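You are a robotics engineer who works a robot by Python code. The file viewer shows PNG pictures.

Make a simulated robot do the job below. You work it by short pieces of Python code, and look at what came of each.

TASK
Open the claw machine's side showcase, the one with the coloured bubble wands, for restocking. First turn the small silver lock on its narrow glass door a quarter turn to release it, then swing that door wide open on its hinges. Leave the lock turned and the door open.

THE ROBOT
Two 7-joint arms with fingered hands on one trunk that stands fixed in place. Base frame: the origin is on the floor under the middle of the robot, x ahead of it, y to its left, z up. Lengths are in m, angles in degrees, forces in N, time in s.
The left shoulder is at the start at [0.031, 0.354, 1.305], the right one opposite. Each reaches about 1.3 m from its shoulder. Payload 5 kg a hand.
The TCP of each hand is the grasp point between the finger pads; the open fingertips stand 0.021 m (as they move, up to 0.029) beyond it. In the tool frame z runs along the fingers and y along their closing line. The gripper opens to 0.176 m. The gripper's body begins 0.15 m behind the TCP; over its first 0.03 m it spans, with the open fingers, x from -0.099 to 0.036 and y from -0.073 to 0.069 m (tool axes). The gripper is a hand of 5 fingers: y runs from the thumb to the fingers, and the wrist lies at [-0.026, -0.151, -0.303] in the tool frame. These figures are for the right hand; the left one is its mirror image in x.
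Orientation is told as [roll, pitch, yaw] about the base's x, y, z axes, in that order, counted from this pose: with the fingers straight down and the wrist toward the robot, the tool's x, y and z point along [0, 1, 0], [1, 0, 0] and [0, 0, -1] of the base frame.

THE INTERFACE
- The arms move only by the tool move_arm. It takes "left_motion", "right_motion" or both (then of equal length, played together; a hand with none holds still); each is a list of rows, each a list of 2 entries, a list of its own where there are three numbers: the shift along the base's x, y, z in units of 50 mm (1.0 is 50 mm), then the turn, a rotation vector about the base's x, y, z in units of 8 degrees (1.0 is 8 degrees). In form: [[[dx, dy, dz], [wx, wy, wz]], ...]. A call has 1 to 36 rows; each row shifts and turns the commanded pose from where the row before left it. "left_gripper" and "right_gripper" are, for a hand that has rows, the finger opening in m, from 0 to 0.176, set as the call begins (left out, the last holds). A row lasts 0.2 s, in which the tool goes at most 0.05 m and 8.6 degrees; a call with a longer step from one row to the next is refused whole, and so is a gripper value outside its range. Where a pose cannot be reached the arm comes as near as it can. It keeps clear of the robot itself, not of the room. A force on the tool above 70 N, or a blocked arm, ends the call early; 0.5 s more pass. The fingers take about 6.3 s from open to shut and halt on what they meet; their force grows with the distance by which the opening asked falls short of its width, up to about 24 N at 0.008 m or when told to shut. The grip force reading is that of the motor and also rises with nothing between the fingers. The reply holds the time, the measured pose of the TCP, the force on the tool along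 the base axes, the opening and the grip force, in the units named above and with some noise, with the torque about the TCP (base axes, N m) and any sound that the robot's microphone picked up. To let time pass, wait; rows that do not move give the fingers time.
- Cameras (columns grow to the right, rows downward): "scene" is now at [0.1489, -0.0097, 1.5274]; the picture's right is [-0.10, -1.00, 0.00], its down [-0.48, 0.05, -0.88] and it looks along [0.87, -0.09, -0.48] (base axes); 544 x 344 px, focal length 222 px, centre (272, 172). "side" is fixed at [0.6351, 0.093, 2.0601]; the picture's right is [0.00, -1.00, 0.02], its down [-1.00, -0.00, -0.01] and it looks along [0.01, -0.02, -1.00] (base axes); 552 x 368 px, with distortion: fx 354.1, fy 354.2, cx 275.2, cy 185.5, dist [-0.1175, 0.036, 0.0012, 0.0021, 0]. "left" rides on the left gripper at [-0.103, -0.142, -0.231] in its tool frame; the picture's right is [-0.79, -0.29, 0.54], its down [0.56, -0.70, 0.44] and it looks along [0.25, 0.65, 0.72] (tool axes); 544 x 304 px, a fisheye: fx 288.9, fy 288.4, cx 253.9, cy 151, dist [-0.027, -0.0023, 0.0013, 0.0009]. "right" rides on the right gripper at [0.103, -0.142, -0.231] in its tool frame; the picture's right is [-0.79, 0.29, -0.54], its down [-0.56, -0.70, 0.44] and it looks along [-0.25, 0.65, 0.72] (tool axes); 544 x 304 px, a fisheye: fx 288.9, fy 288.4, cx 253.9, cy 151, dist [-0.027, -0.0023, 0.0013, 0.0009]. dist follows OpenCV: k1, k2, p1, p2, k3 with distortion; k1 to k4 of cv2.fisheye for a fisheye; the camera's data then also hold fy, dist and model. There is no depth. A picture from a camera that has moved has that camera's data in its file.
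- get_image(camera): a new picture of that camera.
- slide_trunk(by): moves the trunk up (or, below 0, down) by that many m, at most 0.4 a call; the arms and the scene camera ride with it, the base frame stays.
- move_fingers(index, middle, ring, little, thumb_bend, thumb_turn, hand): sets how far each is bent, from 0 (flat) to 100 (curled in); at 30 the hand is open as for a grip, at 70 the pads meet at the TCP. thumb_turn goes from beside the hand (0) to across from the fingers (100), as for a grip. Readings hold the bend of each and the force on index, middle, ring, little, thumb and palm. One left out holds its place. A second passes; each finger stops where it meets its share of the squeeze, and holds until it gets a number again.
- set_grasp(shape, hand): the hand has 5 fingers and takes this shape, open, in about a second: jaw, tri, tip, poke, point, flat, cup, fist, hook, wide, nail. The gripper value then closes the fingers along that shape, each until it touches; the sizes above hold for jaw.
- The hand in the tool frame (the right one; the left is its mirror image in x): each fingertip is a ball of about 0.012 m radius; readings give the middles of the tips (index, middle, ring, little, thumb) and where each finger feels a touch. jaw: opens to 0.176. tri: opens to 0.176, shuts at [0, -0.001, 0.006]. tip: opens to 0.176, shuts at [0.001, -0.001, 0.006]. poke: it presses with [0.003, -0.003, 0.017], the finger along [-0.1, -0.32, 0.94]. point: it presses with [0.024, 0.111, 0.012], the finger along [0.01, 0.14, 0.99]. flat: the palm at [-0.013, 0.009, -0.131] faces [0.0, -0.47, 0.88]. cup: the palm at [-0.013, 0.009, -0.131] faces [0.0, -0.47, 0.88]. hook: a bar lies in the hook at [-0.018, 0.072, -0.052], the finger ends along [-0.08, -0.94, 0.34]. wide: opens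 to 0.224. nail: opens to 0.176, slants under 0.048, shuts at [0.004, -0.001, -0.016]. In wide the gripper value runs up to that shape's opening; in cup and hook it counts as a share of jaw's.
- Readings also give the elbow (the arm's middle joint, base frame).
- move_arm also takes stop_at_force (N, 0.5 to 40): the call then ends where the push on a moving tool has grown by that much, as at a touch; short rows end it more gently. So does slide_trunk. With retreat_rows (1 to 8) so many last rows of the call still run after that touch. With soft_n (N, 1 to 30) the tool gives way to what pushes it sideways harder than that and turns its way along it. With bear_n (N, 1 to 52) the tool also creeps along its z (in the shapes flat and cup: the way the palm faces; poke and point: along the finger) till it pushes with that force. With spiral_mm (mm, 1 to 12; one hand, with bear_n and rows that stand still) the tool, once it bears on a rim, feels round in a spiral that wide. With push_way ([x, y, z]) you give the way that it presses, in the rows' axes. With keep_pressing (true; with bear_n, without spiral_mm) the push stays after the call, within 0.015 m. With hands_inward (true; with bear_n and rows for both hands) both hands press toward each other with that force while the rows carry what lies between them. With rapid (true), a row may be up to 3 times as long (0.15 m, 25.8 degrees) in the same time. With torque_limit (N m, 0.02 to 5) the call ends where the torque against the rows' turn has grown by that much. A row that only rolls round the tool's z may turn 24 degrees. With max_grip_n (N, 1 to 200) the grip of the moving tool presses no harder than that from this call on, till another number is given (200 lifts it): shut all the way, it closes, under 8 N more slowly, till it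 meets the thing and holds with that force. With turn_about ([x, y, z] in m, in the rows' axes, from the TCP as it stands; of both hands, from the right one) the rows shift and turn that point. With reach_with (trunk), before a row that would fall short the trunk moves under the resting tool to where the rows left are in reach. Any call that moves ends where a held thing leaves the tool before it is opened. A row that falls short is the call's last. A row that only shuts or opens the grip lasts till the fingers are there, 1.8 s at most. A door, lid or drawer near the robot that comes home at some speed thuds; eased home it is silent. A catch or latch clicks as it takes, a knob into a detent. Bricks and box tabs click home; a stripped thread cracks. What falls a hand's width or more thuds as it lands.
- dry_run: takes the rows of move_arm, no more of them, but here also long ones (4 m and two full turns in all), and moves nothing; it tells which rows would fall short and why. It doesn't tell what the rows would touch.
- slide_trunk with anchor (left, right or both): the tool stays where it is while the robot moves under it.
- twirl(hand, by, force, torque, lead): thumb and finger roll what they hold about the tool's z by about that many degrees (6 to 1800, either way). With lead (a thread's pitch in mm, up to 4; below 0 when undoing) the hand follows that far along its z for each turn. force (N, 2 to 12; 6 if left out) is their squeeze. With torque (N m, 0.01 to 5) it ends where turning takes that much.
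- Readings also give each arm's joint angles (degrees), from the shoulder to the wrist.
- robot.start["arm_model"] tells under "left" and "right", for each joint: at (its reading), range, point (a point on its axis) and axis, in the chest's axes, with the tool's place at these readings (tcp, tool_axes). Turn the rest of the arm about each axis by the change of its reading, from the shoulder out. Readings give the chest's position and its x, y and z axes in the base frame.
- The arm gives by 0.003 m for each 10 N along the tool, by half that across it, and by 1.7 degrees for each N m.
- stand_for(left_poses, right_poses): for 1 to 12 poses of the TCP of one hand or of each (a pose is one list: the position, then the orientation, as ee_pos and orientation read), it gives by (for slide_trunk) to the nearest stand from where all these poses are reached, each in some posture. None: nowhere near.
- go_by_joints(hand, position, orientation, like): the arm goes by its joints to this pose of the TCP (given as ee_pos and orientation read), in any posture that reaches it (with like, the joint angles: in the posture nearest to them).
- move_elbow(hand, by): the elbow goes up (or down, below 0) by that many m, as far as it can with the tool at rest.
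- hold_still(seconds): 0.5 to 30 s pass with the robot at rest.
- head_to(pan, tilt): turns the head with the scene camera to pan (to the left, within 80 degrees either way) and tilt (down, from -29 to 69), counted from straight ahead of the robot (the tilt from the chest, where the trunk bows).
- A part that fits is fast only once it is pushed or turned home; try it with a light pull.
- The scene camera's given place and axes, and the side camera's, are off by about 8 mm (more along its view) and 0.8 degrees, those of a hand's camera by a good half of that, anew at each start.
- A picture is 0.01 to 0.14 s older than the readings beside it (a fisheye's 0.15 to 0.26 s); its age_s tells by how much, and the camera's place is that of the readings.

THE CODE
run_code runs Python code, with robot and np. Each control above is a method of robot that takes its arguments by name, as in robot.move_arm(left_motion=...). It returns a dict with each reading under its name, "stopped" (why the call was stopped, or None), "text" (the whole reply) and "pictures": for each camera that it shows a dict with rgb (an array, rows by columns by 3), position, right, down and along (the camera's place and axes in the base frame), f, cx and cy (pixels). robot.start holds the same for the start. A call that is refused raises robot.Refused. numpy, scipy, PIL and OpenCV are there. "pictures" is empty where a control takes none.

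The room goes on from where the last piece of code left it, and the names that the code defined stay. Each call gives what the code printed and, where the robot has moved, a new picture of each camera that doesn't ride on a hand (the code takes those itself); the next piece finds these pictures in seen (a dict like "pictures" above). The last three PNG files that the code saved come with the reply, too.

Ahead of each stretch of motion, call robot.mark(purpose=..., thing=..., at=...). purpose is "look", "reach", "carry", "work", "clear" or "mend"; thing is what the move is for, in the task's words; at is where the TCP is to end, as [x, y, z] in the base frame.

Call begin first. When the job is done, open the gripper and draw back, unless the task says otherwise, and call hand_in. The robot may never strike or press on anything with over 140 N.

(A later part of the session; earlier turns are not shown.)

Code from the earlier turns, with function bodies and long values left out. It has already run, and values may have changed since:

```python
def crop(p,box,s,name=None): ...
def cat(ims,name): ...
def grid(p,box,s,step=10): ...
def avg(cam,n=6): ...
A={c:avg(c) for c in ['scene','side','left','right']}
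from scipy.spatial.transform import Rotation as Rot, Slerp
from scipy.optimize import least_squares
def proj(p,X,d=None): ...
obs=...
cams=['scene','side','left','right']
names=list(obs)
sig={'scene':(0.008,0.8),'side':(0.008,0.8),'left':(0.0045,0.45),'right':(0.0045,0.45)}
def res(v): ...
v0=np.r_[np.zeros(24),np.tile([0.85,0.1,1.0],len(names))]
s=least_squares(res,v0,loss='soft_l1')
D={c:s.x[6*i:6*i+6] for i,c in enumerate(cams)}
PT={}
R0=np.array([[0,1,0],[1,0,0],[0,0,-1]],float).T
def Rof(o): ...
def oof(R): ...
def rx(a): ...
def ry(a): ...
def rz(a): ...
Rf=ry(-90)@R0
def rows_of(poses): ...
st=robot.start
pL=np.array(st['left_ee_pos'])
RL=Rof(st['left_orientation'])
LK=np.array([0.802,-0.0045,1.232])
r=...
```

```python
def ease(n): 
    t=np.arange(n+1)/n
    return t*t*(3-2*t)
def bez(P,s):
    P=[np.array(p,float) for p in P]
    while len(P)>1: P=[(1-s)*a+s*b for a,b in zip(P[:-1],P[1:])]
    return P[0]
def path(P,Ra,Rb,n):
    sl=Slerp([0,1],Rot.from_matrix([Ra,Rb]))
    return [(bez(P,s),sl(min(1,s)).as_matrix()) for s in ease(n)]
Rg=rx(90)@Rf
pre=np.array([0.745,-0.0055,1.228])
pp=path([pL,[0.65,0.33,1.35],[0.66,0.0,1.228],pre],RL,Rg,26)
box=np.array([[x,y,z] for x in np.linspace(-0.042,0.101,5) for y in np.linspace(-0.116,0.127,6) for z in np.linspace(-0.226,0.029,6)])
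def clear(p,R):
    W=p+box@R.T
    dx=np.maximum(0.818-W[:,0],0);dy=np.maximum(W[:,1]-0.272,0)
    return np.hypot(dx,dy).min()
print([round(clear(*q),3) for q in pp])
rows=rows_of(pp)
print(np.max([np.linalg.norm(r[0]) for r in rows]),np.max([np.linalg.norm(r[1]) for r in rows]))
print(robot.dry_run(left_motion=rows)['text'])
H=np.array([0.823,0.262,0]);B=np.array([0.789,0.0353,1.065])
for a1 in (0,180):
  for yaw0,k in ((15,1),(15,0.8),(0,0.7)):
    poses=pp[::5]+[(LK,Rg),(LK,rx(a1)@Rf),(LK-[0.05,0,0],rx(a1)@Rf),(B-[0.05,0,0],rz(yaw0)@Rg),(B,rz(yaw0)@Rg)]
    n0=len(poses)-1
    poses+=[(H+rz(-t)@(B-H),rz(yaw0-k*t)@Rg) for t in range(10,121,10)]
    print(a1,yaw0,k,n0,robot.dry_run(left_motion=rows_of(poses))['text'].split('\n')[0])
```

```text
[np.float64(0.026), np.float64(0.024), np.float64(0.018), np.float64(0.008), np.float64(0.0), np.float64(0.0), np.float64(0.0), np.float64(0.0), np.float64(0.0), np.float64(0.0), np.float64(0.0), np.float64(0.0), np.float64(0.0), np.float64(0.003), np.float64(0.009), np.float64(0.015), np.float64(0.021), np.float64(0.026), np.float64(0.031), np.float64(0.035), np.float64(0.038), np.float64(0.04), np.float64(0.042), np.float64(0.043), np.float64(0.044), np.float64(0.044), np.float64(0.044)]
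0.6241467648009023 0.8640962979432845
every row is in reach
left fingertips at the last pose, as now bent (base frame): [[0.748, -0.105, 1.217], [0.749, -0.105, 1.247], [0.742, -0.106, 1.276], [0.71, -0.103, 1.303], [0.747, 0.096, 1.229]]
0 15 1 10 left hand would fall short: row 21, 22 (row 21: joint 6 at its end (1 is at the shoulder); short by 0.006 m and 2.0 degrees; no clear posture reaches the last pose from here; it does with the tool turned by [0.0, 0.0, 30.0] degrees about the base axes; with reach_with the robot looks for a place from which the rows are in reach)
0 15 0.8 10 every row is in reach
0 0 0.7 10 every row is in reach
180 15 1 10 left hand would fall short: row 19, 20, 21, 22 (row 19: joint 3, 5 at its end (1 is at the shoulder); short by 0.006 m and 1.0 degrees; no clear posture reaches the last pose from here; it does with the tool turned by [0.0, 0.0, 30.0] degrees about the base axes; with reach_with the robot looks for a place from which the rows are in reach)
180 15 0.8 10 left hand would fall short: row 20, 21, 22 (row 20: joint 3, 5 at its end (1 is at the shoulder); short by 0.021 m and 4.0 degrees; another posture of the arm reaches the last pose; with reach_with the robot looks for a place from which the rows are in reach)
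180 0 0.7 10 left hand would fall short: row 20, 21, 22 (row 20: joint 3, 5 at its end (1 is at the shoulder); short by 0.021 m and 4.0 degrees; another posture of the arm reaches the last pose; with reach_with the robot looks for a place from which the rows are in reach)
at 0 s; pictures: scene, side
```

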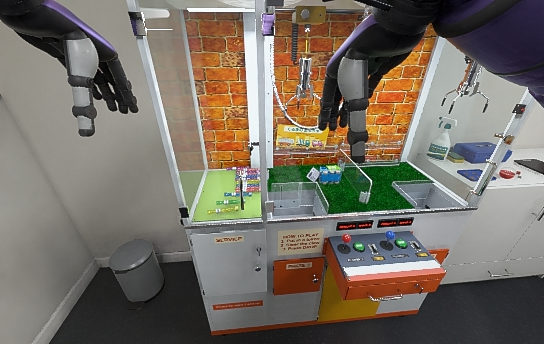

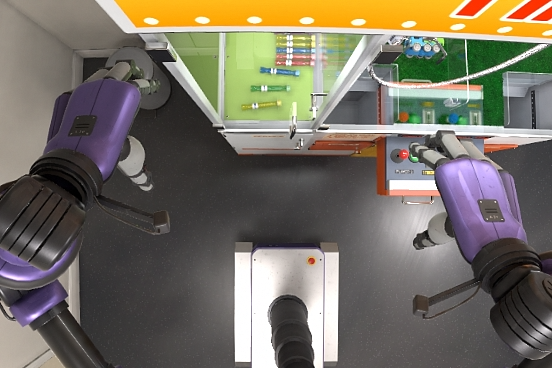

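```python
pp=path([pL,[0.60,0.37,1.35],[0.63,0.0,1.228],pre],RL,Rg,26)
cl=[round(float(clear(*q)),3) for q in pp];print(cl)
rows=rows_of(pp)
d=robot.dry_run(left_motion=rows)['text'].split('\n')[0];print(d)
def show(r):
    global last
    last=r
    print('stopped:',r['stopped'])
    print('\n'.join(l for l in r['text'].split('\n') if not l.startswith(('right_','chest axes','head','trunk'))))
if min(cl)>=0.024 and d.startswith('every'):
    robot.mark(purpose='reach',thing='small silver lock',at=pre.tolist())
    r=robot.move_arm(left_motion=rows,left_gripper=0.036);show(r)
    B1={c:avg(c) for c in ['scene','side','left','right']}
    crop(B1['left'],(0,0,544,304),3,'a.png')
    crop(B1['right'],(0,0,272,152),5,'b.png')
    grid(B1['side'],(250,70,380,200),8).save('c.png')
```

```text
[0.026, 0.024, 0.02, 0.012, 0.0, 0.002, 0.002, 0.014, 0.02, 0.024, 0.023, 0.02, 0.027, 0.033, 0.038, 0.042, 0.045, 0.048, 0.049, 0.05, 0.049, 0.049, 0.047, 0.046, 0.045, 0.044, 0.044]
every row is in reach
at 0 s; pictures: scene, side
```

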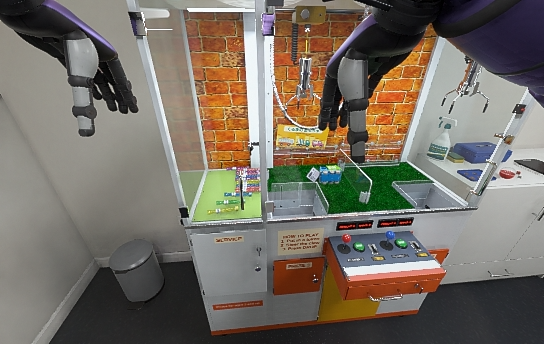

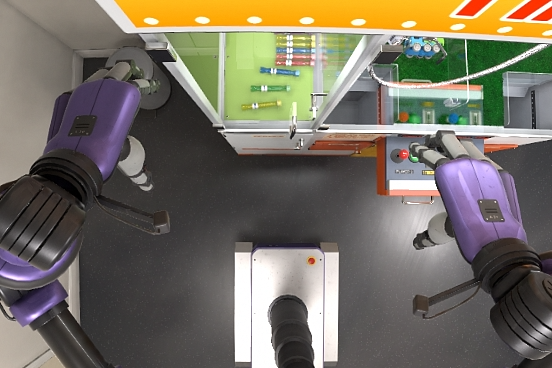

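```python
def path(P,Ra,Rb,n,pw=1):
    sl=Slerp([0,1],Rot.from_matrix([Ra,Rb]))
    return [(bez(P,s),sl(min(1,s**pw)).as_matrix()) for s in ease(n)]
pp=path([pL,[0.60,0.38,1.35],[0.63,0.0,1.228],pre],RL,Rg,27,1.5)
cl=[round(float(clear(*q)),3) for q in pp];print(cl)
rows=rows_of(pp)
print(np.max([np.linalg.norm(r[0]) for r in rows]),np.max([np.linalg.norm(r[1]) for r in rows]))
d=robot.dry_run(left_motion=rows)['text'].split('\n')[0];print(d)
if min(cl)>=0.024 and d.startswith('every'):
    robot.mark(purpose='reach',thing='small silver lock',at=pre.tolist())
    r=robot.move_arm(left_motion=rows,left_gripper=0.036);show(r)
    B1={c:avg(c) for c in ['scene','side','left','right']}
    crop(B1['left'],(0,0,544,304),3,'a.png')
    crop(B1['right'],(0,0,272,152),5,'b.png')
    grid(B1['side'],(250,70,380,200),8).save('c.png')
```

```text
[0.026, 0.026, 0.027, 0.026, 0.023, 0.016, 0.008, 0.009, 0.018, 0.025, 0.03, 0.029, 0.022, 0.021, 0.022, 0.023, 0.024, 0.025, 0.027, 0.029, 0.032, 0.035, 0.037, 0.04, 0.042, 0.043, 0.044, 0.044]
0.6421661754405943 0.9679940595256993
every row is in reach
at 0 s; pictures: scene, side
```

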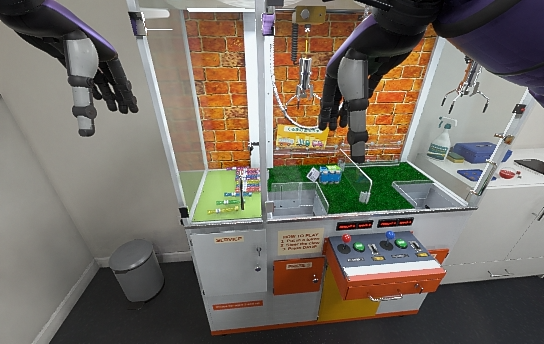

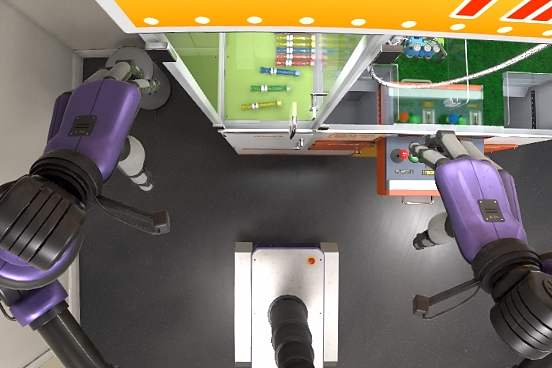

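```python
for x1,y1 in [(0.58,0.38),(0.57,0.39),(0.56,0.40),(0.55,0.41),(0.54,0.42)]:
    pp=path([pL,[x1,y1,1.35],[0.63,0.03,1.228],pre],RL,Rg,27,1.5)
    cl=[round(float(clear(*q)),3) for q in pp]
    if min(cl)>=0.025: break
print(x1,y1,cl,min(q[0][0] for q in pp))
rows=rows_of(pp)
d=robot.dry_run(left_motion=rows)['text'].split('\n')[0];print(d)
if min(cl)>=0.024 and d.startswith('every'):
    robot.mark(purpose='reach',thing='small silver lock',at=pre.tolist())
    r=robot.move_arm(left_motion=rows,left_gripper=0.036);show(r)
    B1={c:avg(c) for c in ['scene','side','left','right']}
    crop(B1['left'],(0,0,544,304),3,'a.png')
    crop(B1['right'],(0,0,272,152),5,'b.png')
    grid(B1['side'],(250,70,380,200),8).save('c.png')
```

```text
0.54 0.42 [0.026, 0.027, 0.029, 0.03, 0.029, 0.025, 0.029, 0.035, 0.043, 0.055, 0.06, 0.06, 0.054, 0.045, 0.043, 0.041, 0.039, 0.037, 0.036, 0.036, 0.036, 0.037, 0.039, 0.04, 0.042, 0.043, 0.044, 0.044] 0.6229376902030601
every row is in reach
stopped: None
time_s: 6.5
left_ee_pos: [0.7415, -0.007, 1.2291]
left_orientation: [89.7, 0.2, -90.1]
left_ft_force: [-0.6, 0.0, 1.0]
left_ft_torque: [0.04, 0.08, -0.03]
left_opening: 0.0367
left_grasp_force: 0.1
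left_shape: jaw
left_bend: [62.0, 62.0, 62.0, 62.0, 62.0, 100.0]
left_finger forces: [0.1, 0.0, 0.0, 0.0, 0.1, 0.0]
left_fingertips: [[-0.0103, 0.0299, 0.0068], [0.0185, 0.0303, 0.0062], [0.047, 0.0307, 0.0006], [0.0756, 0.0356, -0.0209], [0.0004, -0.0319, 0.0053]]
left_joint angles: [105.0, 31.7, -109.1, 133.8, -9.1, -64.6, 17.9]
left_elbow: [0.4642, 0.5859, 1.3931]
left joints allow a turn about the tool's z of: [110.0, -190.0]
chest position: [0.0295, 0.0001, 1.3071]
at 7 s; pictures: scene, side, a.png, b.png, c.png
```

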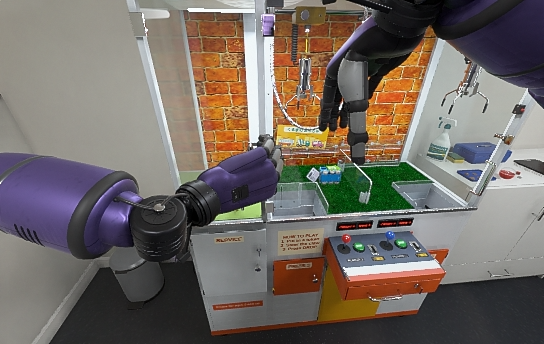

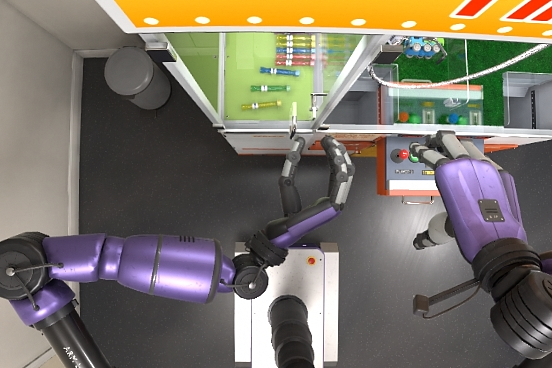

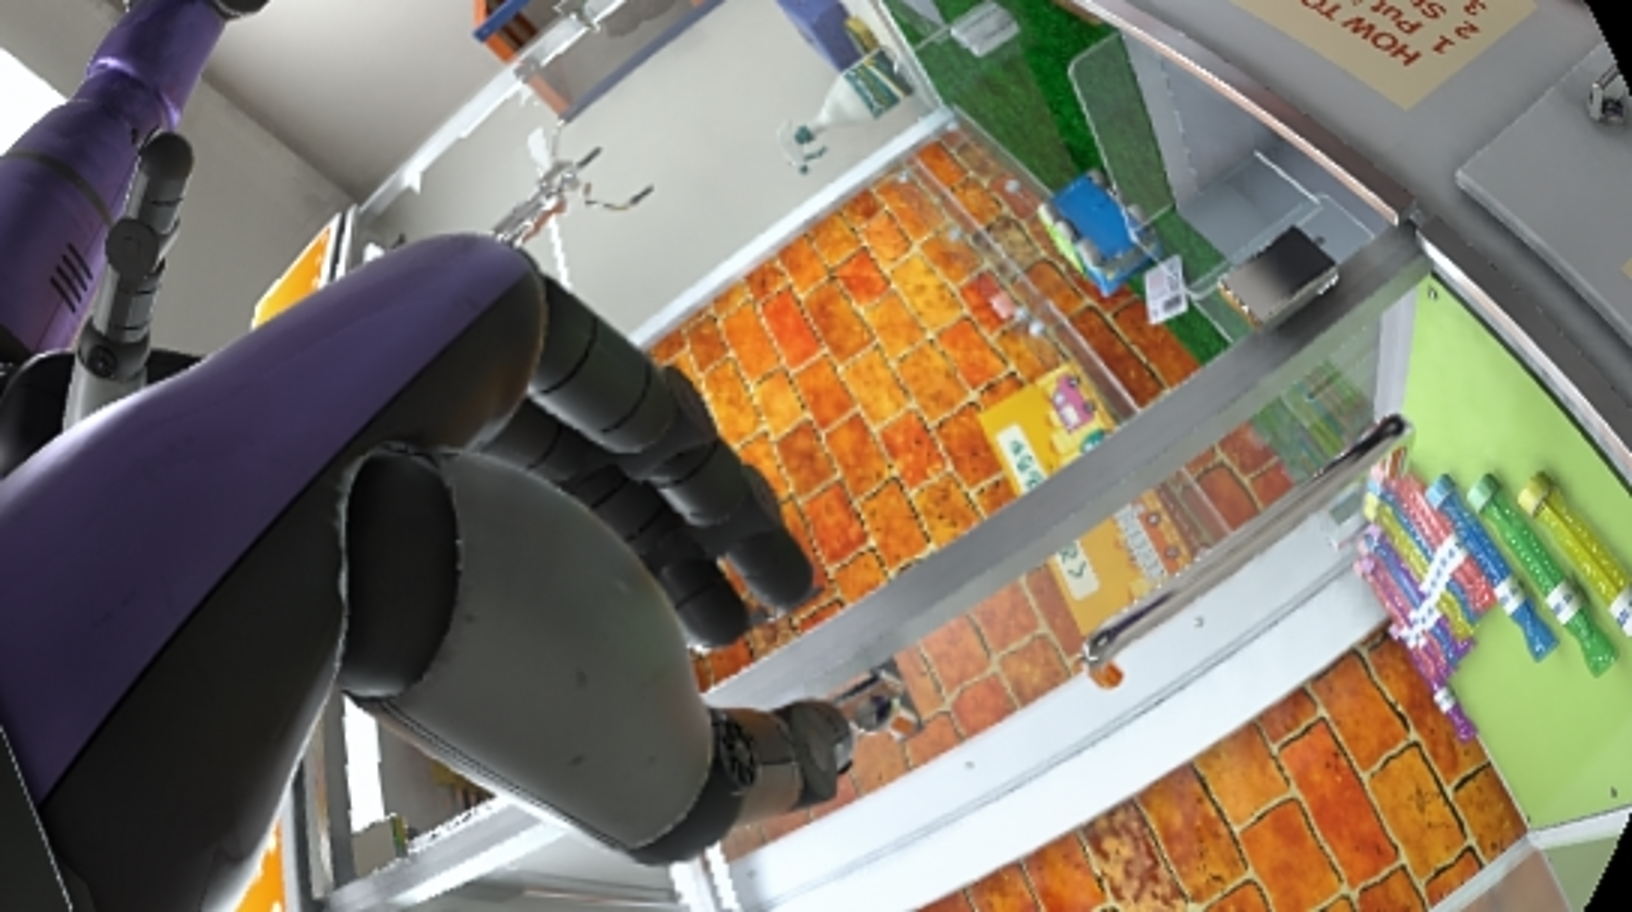

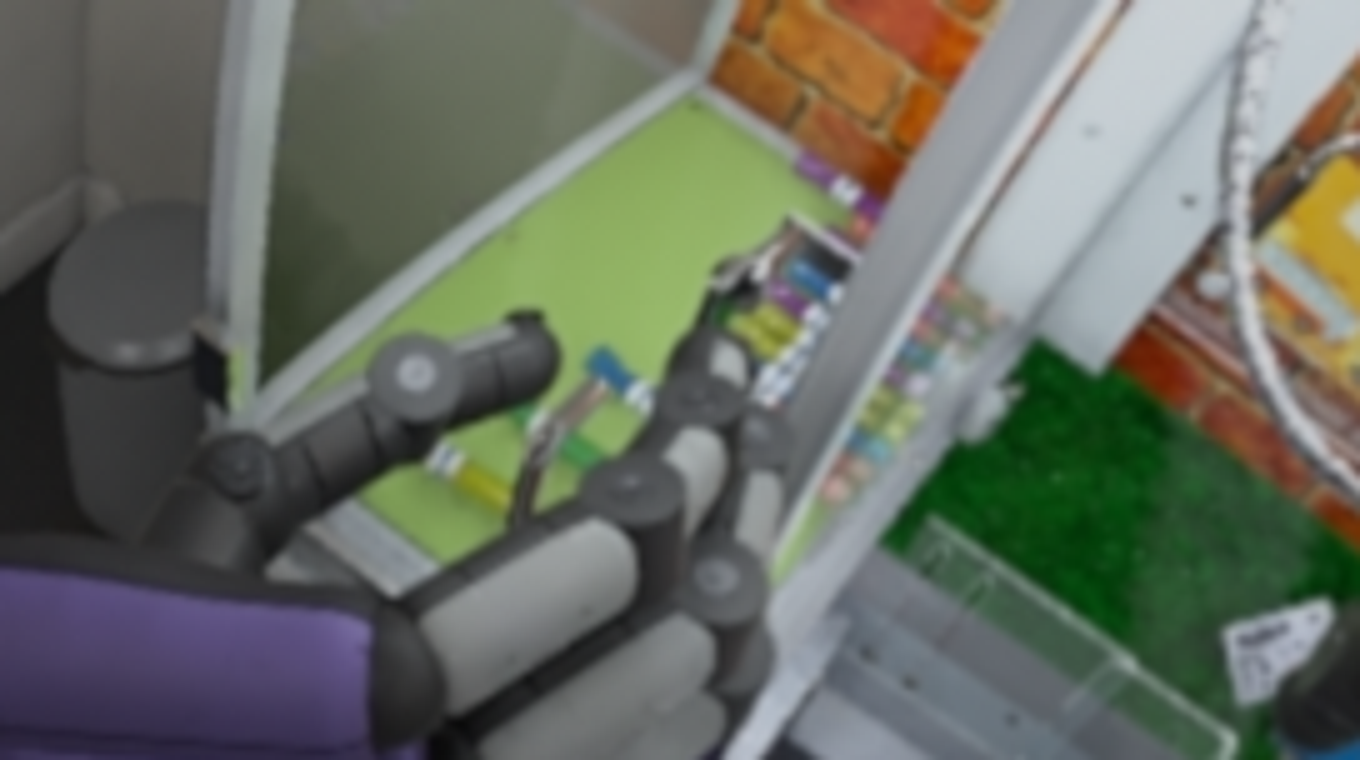

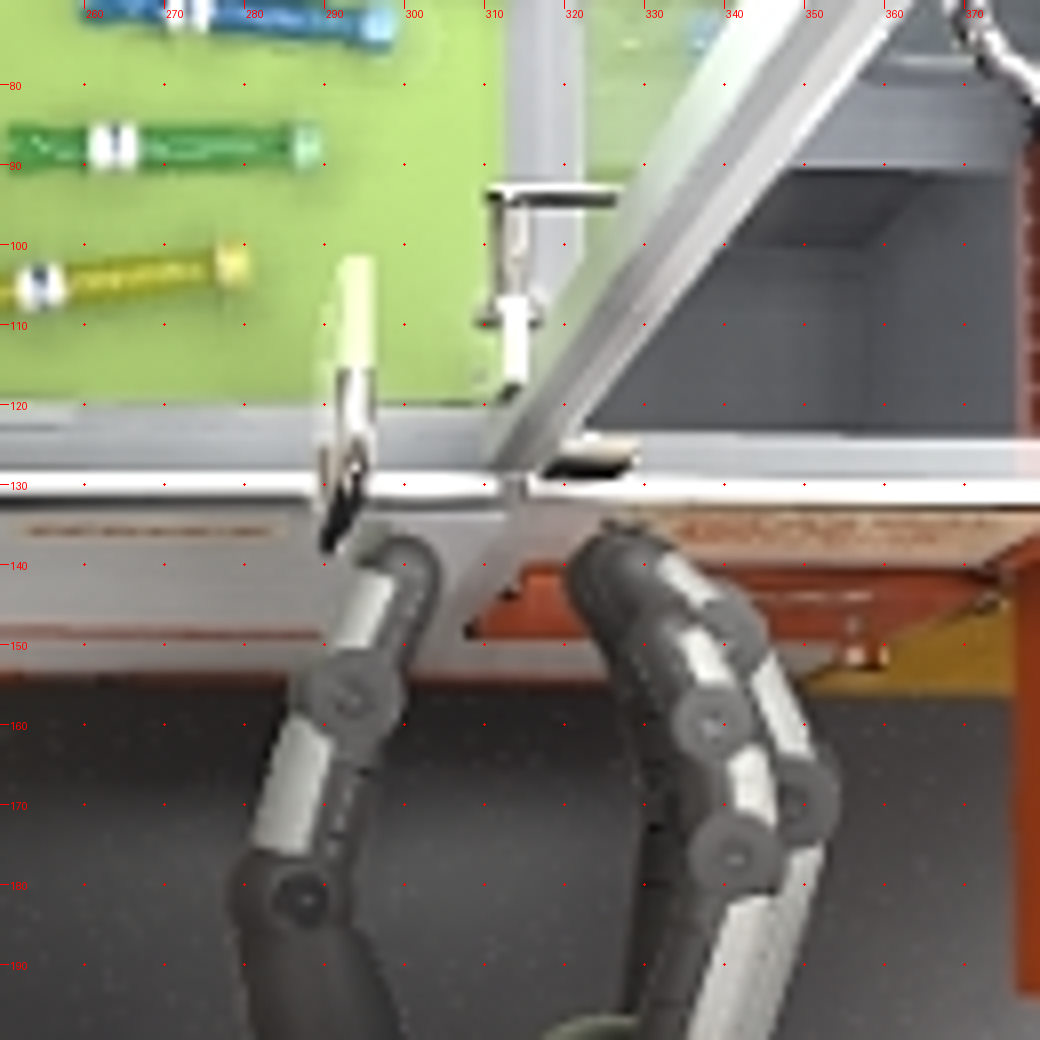

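```python
from PIL import ImageDraw
def over(p,box,s,pts,d=None):
    im=grid(p,box,s);dr=ImageDraw.Draw(im)
    for n,X in pts.items():
        u,v=proj(p,X,d)[0];U=(u-box[0]+.5)*s;V=(v-box[1]+.5)*s
        dr.line([U-5,V,U+5,V],fill=(0,255,255));dr.line([U,V-5,U,V+5],fill=(0,255,255));dr.text((U+4,V+2),n,fill=(0,255,255))
    return im
def tips(r):
    R=Rof(r['left_orientation']);return {n:np.array(r['left_ee_pos'])+R@np.array(t) for n,t in zip(['idx','mid','ring','lit','thumb'],r['left_fingertips'])}
T1=tips(last);print(T1); r1=last
pts={**PT,**T1}
over(B1['left'],(220,170,320,275),12,pts,D['left']).save('a.png')
over(B1['left'],(350,60,544,245),7,pts,D['left']).save('b.png')
cat([over(B1['side'],(280,85,345,160),11,pts,D['side']),over(B1['right'],(90,35,170,110),10,pts,D['right'])],'c.png')
```

```text
{'idx': array([ 0.7482, -0.0369,  1.2187]), 'mid': array([ 0.7477, -0.0374,  1.2475]), 'ring': array([ 0.7423, -0.0379,  1.276 ]), 'lit': array([ 0.7209, -0.0428,  1.3047]), 'thumb': array([0.7469, 0.0249, 1.2296])}
at 7 s; pictures: a.png, b.png, c.png
```

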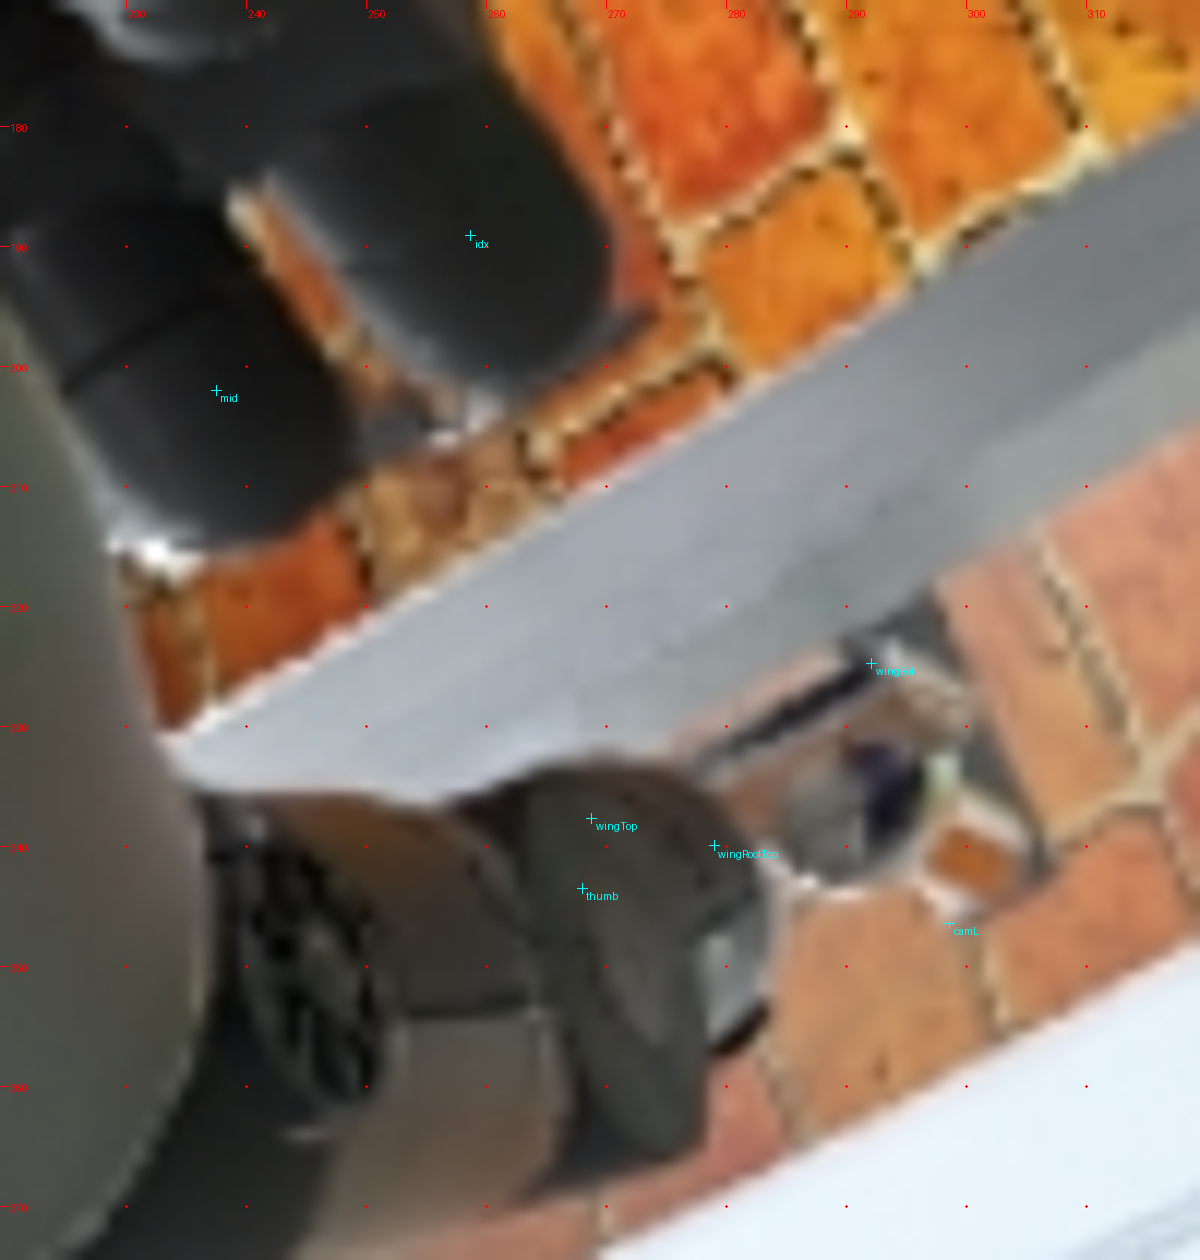

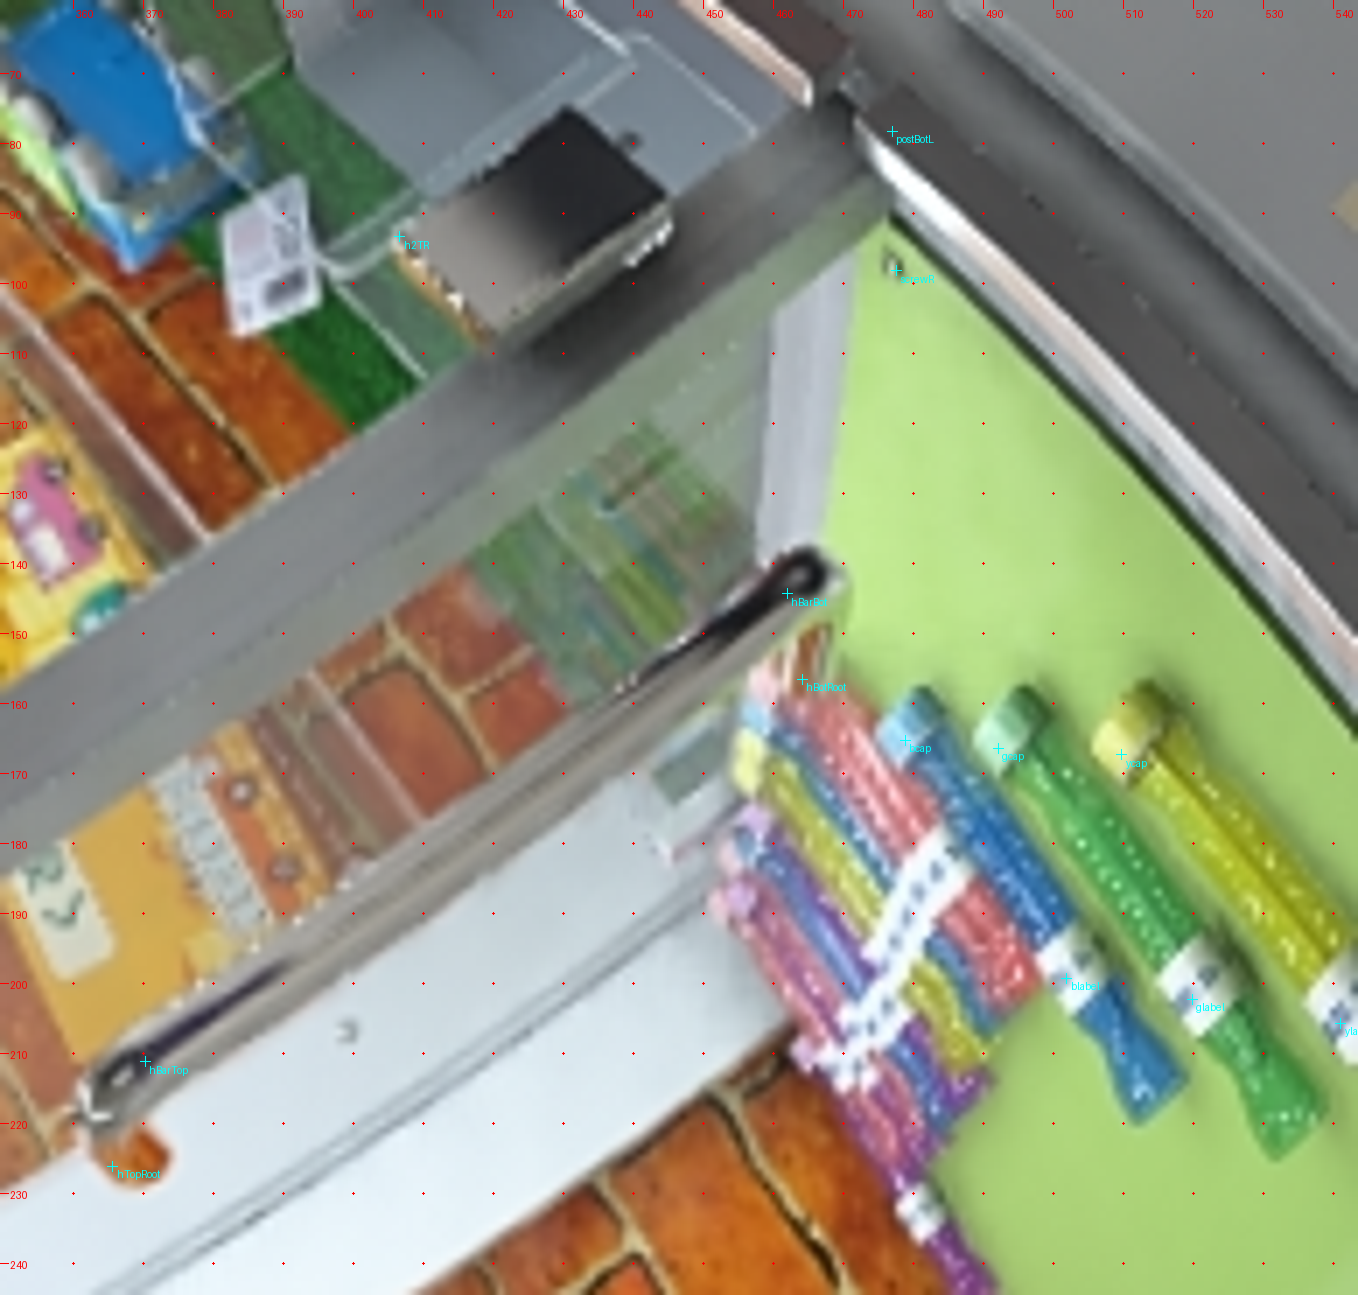

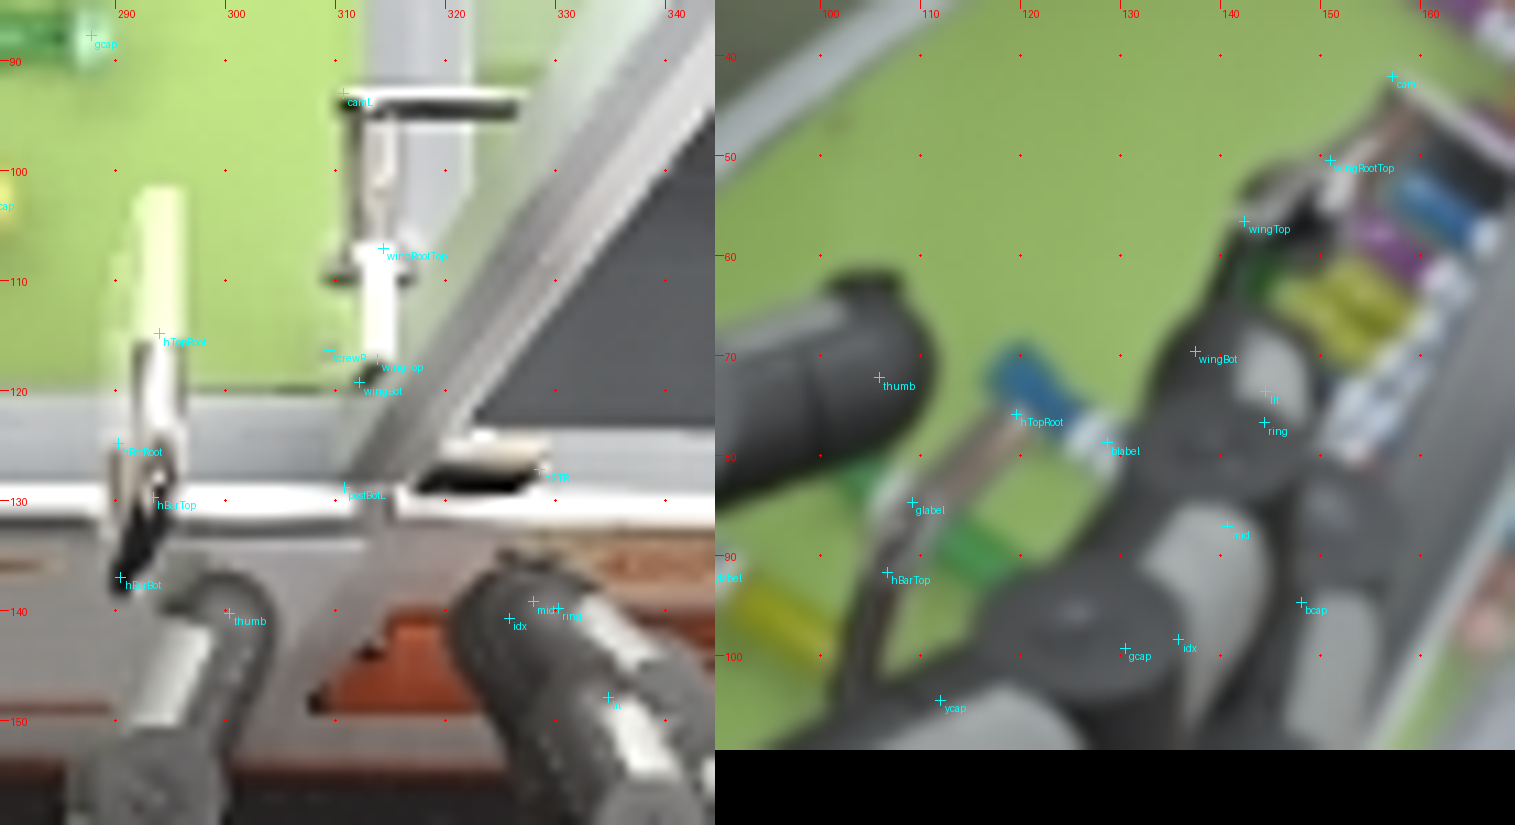

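```python
V={c:(A[c],c) for c in cams}; V['left1']=(B1['left'],'left'); V['right1']=(B1['right'],'right')
obs['hTopRoot']['side']=(294,115.3)
for n,uv in dict(wingBot=(292.3,225),camL=(299,246),hTopRoot=(367.5,225),hBotRoot=(464,157),screwR=(477,97),h2TR=(405.5,92.5),bcap=(479,163),gcap=(493,163.5),ycap=(510.5,164.5),blabel=(502.5,198),glabel=(520.5,200.5)).items(): obs[n]['left1']=uv
obs['collar']=dict(left1=(289,236.5),side=(313.2,108.7),scene=(250,147.5),right=(147.5,57))
names=list(obs)
known=[('side',T1['thumb'],(299.3,141.5)),('side',T1['idx'],(325.2,141.5)),('right1',T1['thumb'],(103.5,71.8)),('left1',T1['idx'],(258,190)),('left1',T1['mid'],(237,202.5)),('left1',T1['thumb'],(269,245.5))]
def res(v):
    r=[]
    D={c:v[6*i:6*i+6] for i,c in enumerate(cams)}
    for c in cams: r+=list(D[c][:3]/(sig[c][0]*0.7))+list(D[c][3:]/np.radians(sig[c][1]*0.7))
    for j,n in enumerate(names):
        X=v[24+3*j:27+3*j]
        for c,uv in obs[n].items(): r+=list((proj(V[c][0],X,D[V[c][1]])[0]-uv)/(1.0 if c=='left1' else 0.6))
    for c,X,uv in known: r+=list((proj(V[c][0],X,D[V[c][1]])[0]-uv)/(0.5 if c=='side' else 1.0))
    return np.array(r)
s=least_squares(res,np.r_[np.zeros(24),np.tile([0.85,0.1,1.0],len(names))],loss='soft_l1')
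D={c:s.x[6*i:6*i+6] for i,c in enumerate(cams)}
for c in cams: print(c,D[c][:3],np.degrees(D[c][3:]))
for j,n in enumerate(names):
    X=s.x[24+3*j:27+3*j];PT[n]=X
    print(n,X,{c:np.round(proj(V[c][0],X,D[V[c][1]])[0]-uv,1).tolist() for c,uv in obs[n].items()})
for c,X,uv in known: print(c,proj(V[c][0],X,D[V[c][1]])[0]-uv)
```

```text
scene [0.0009 0.0109 0.0001] [-0.2963  0.0489  0.1084]
side [-0.0041  0.0026  0.0008] [ 0.067  -0.3982 -0.4267]
left [-0.0018 -0.0063  0.0004] [-0.0713  0.3466  0.0452]
right [ 0.0004 -0.001   0.0005] [-0.3642  0.4375 -0.1519]
ylabel [0.907  0.1449 0.913 ] {'left': [-0.0, 0.2], 'right': [0.1, 0.1], 'scene': [-0.0, -0.2], 'side': [0.1, -0.1]}
glabel [0.9661 0.1161 0.9121] {'left': [-0.1, 0.1], 'scene': [0.1, -0.1], 'side': [0.0, -0.0], 'left1': [-0.2, -0.1]}
blabel [1.0243 0.0859 0.9129] {'left': [-0.1, 0.2], 'right': [0.2, 0.1], 'scene': [-0.2, -0.2], 'side': [-0.0, 0.0], 'left1': [-0.2, -0.3]}
ycap [0.9172 0.067  0.9128] {'left': [0.1, 0.3], 'right': [0.3, 0.5], 'scene': [0.1, -0.2], 'side': [-0.2, -0.2], 'left1': [-0.0, 0.5]}
gcap [0.9666 0.0367 0.9134] {'left': [-0.0, 0.2], 'right': [0.1, 0.4], 'side': [0.1, -0.1], 'left1': [-0.0, 0.6]}
bcap [1.018  0.0072 0.9122] {'left': [-0.1, 0.2], 'right': [0.4, 0.5], 'scene': [-0.2, -0.3], 'side': [-0.0, 0.1], 'left1': [0.1, 0.6]}
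screwL [0.8739 0.2377 0.9006] {'left': [0.2, -0.1], 'right': [-0.1, 0.1], 'scene': [0.1, -0.1], 'side': [-0.4, -0.1]}
screwR [ 0.875  -0.0363  0.8989] {'left': [0.2, 0.2], 'scene': [0.2, -0.2], 'side': [0.0, -0.1], 'left1': [0.3, 0.2]}
wingTop [ 0.8004 -0.0063  1.2471] {'left': [0.1, 0.3], 'right': [0.4, -0.1], 'side': [-0.2, 0.1]}
wingBot [ 0.8015 -0.0064  1.2153] {'left': [0.1, -0.6], 'right': [-0.6, 0.1], 'side': [-0.3, -0.0], 'scene': [0.3, -0.1], 'left1': [0.2, -0.3]}
wingRootTop [ 0.8245 -0.0077  1.2453] {'left': [-0.3, -0.5], 'right': [-0.5, 0.2], 'side': [0.3, 0.2]}
camL [ 0.86   -0.0004  1.2366] {'left': [0.0, 0.2], 'right': [0.2, -0.3], 'side': [0.3, 0.2], 'scene': [-0.1, 0.1], 'left1': [0.2, 0.1]}
hTopRoot [0.8267 0.0326 1.1423] {'left': [-0.2, -0.6], 'right': [-0.3, 0.3], 'side': [-0.1, -0.1], 'scene': [-0.1, 0.9], 'left1': [-0.4, -0.0]}
hBotRoot [0.8267 0.0341 1.0011] {'left': [0.2, -0.0], 'right': [-0.6, -0.4], 'side': [0.1, -0.5], 'left1': [-0.1, -0.8]}
hBarTop [0.7904 0.0327 1.1289] {'left': [-0.0, -0.1], 'right': [0.6, -0.2], 'side': [-0.1, 0.9], 'scene': [-0.4, 0.5]}
hBarBot [0.7893 0.033  1.0066] {'left': [0.0, -0.0], 'right': [-0.4, 0.1], 'side': [0.2, -0.4], 'scene': [0.1, -0.1]}
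hingeTopTR [0.8212 0.2376 1.5928] {'side': [0.0, -0.0], 'scene': [-0.0, 0.0]}
hingeTopTL [0.822  0.2681 1.5925] {'side': [0.2, -0.1], 'scene': [-0.3, 0.0]}
hingeTopBR [0.822  0.2382 1.5451] {'side': [-0.4, 0.1], 'scene': [0.9, -0.1]}
hingeBotTR [0.8209 0.2386 1.0037] {'side': [-0.0, 0.3], 'scene': [-0.3, -0.1], 'left': [-0.0, 0.1], 'right': [0.6, 0.0]}
hingeBotTL [0.8223 0.2683 0.9981] {'side': [0.4, 0.1], 'scene': [-0.2, 1.1], 'left': [-0.1, -0.6], 'right': [-0.5, -0.3]}
hingeBotBR [0.8227 0.2389 0.9559] {'side': [-0.1, 0.1], 'scene': [0.3, -0.5], 'left': [-0.2, -0.0], 'right': [-0.1, 0.4]}
postBotL [ 0.8337 -0.0407  0.8987] {'side': [-0.2, 0.3], 'scene': [0.7, 0.4], 'right': [0.1, -0.6]}
h2TR [ 0.8203 -0.0823  1.0041] {'side': [0.2, -0.0], 'scene': [-0.3, 0.4], 'left': [0.9, -0.1], 'right': [0.0, -0.3], 'left1': [0.4, 0.2]}
collar [ 0.8238 -0.0061  1.2318] {'left1': [0.1, -0.9], 'side': [-0.2, 0.1], 'scene': [-0.2, -0.5], 'right': [-0.0, -0.0]}
side [ 0.3431 -0.4169]
side [-0.2019 -0.0247]
right1 [ 0.9262 -0.1305]
left1 [0.4133 0.5575]
left1 [0.1165 0.9526]
left1 [-1.1449 -0.2977]
at 7 s; pictures: none, as the robot has not moved
```

```python
def cur(): return np.array(last['left_ee_pos']),Rof(last['left_orientation'])
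AX=np.array([0.809,-0.0064,1.2313])
g=np.array([0.802,-0.0074,1.2273])
p,R=cur()
robot.mark(purpose='reach',thing='small silver lock',at=g.tolist())
r=robot.move_arm(left_motion=rows_of(path([p,g],R,Rg,6)),left_gripper=0.02,stop_at_force=5);show(r)
if r['stopped'] is None and np.linalg.norm(cur()[0]-g)<0.003:
    Z=[[0,0,0],[0,0,0]]
    r=robot.move_arm(left_motion=[Z],left_gripper=0.0,max_grip_n=16);show(r)
B2={c:avg(c) for c in ['scene','side','left','right']}
over(B2['left'],(200,160,340,270),9,{**tips(last),'ax':AX},D['left']).save('a.png')
cat([grid(B2['side'],(280,85,345,160),11),grid(B2['right'],(110,25,190,100),10)],'c.png')
```

```text
stopped: None
time_s: 9.5
left_ee_pos: [0.8032, -0.0059, 1.2254]
left_orientation: [90.2, 0.1, -89.9]
left_ft_force: [0.2, 0.5, 0.5]
left_ft_torque: [0.01, 0.01, 0.02]
left_opening: 0.0207
left_grasp_force: 0.0
left_shape: jaw
left_bend: [66.0, 66.0, 65.0, 65.0, 66.0, 100.0]
left_finger forces: [0.1, 0.1, 0.0, 0.0, 0.0, 0.0]
left_fingertips: [[-0.0097, 0.0217, 0.006], [0.019, 0.0225, 0.0054], [0.0479, 0.0237, 0.0003], [0.0749, 0.0268, -0.0207], [0.0008, -0.0232, 0.0049]]
left_joint angles: [104.6, 31.9, -109.1, 126.4, -10.6, -57.5, 19.2]
left_elbow: [0.4661, 0.5899, 1.3871]
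left joints allow a turn about the tool's z of: [90.0, -190.0]
chest position: [0.0294, 0.0006, 1.3063]
stopped: None
time_s: 10.7
left_ee_pos: [0.8037, -0.0063, 1.2253]
left_orientation: [90.2, 0.1, -90.0]
left_ft_force: [1.0, -1.3, 0.4]
left_mean force: [-0.16, -0.93, 0.07]
left_ft_torque: [0.01, 0.0, -0.06]
left_opening: 0.002
left_grasp_force: 16.2
left_shape: jaw
left_bend: [69.0, 69.0, 71.0, 71.0, 69.0, 100.0]
left_finger forces: [7.3, 4.7, 0.0, 0.1, 10.8, 0.1]
left_fingertips: [[-0.0111, 0.0128, 0.0071], [0.0204, 0.0136, 0.0075], [0.0476, 0.0083, 0.0001], [0.0745, 0.0122, -0.0209], [0.0005, -0.0138, 0.0044]]
left_touch: [[-0.0106, 0.0043, 0.0062], [0.0192, 0.004, 0.0074], -, -, [0.0001, -0.0016, 0.0049]]
left_joint angles: [104.6, 31.9, -109.1, 126.4, -10.6, -57.3, 19.2]
left_elbow: [0.4672, 0.5904, 1.3851]
left joints allow a turn about the tool's z of: [90.0, -190.0]
chest position: [0.0295, 0.0005, 1.3064]
at 11 s; pictures: scene, side, a.png, c.png
```

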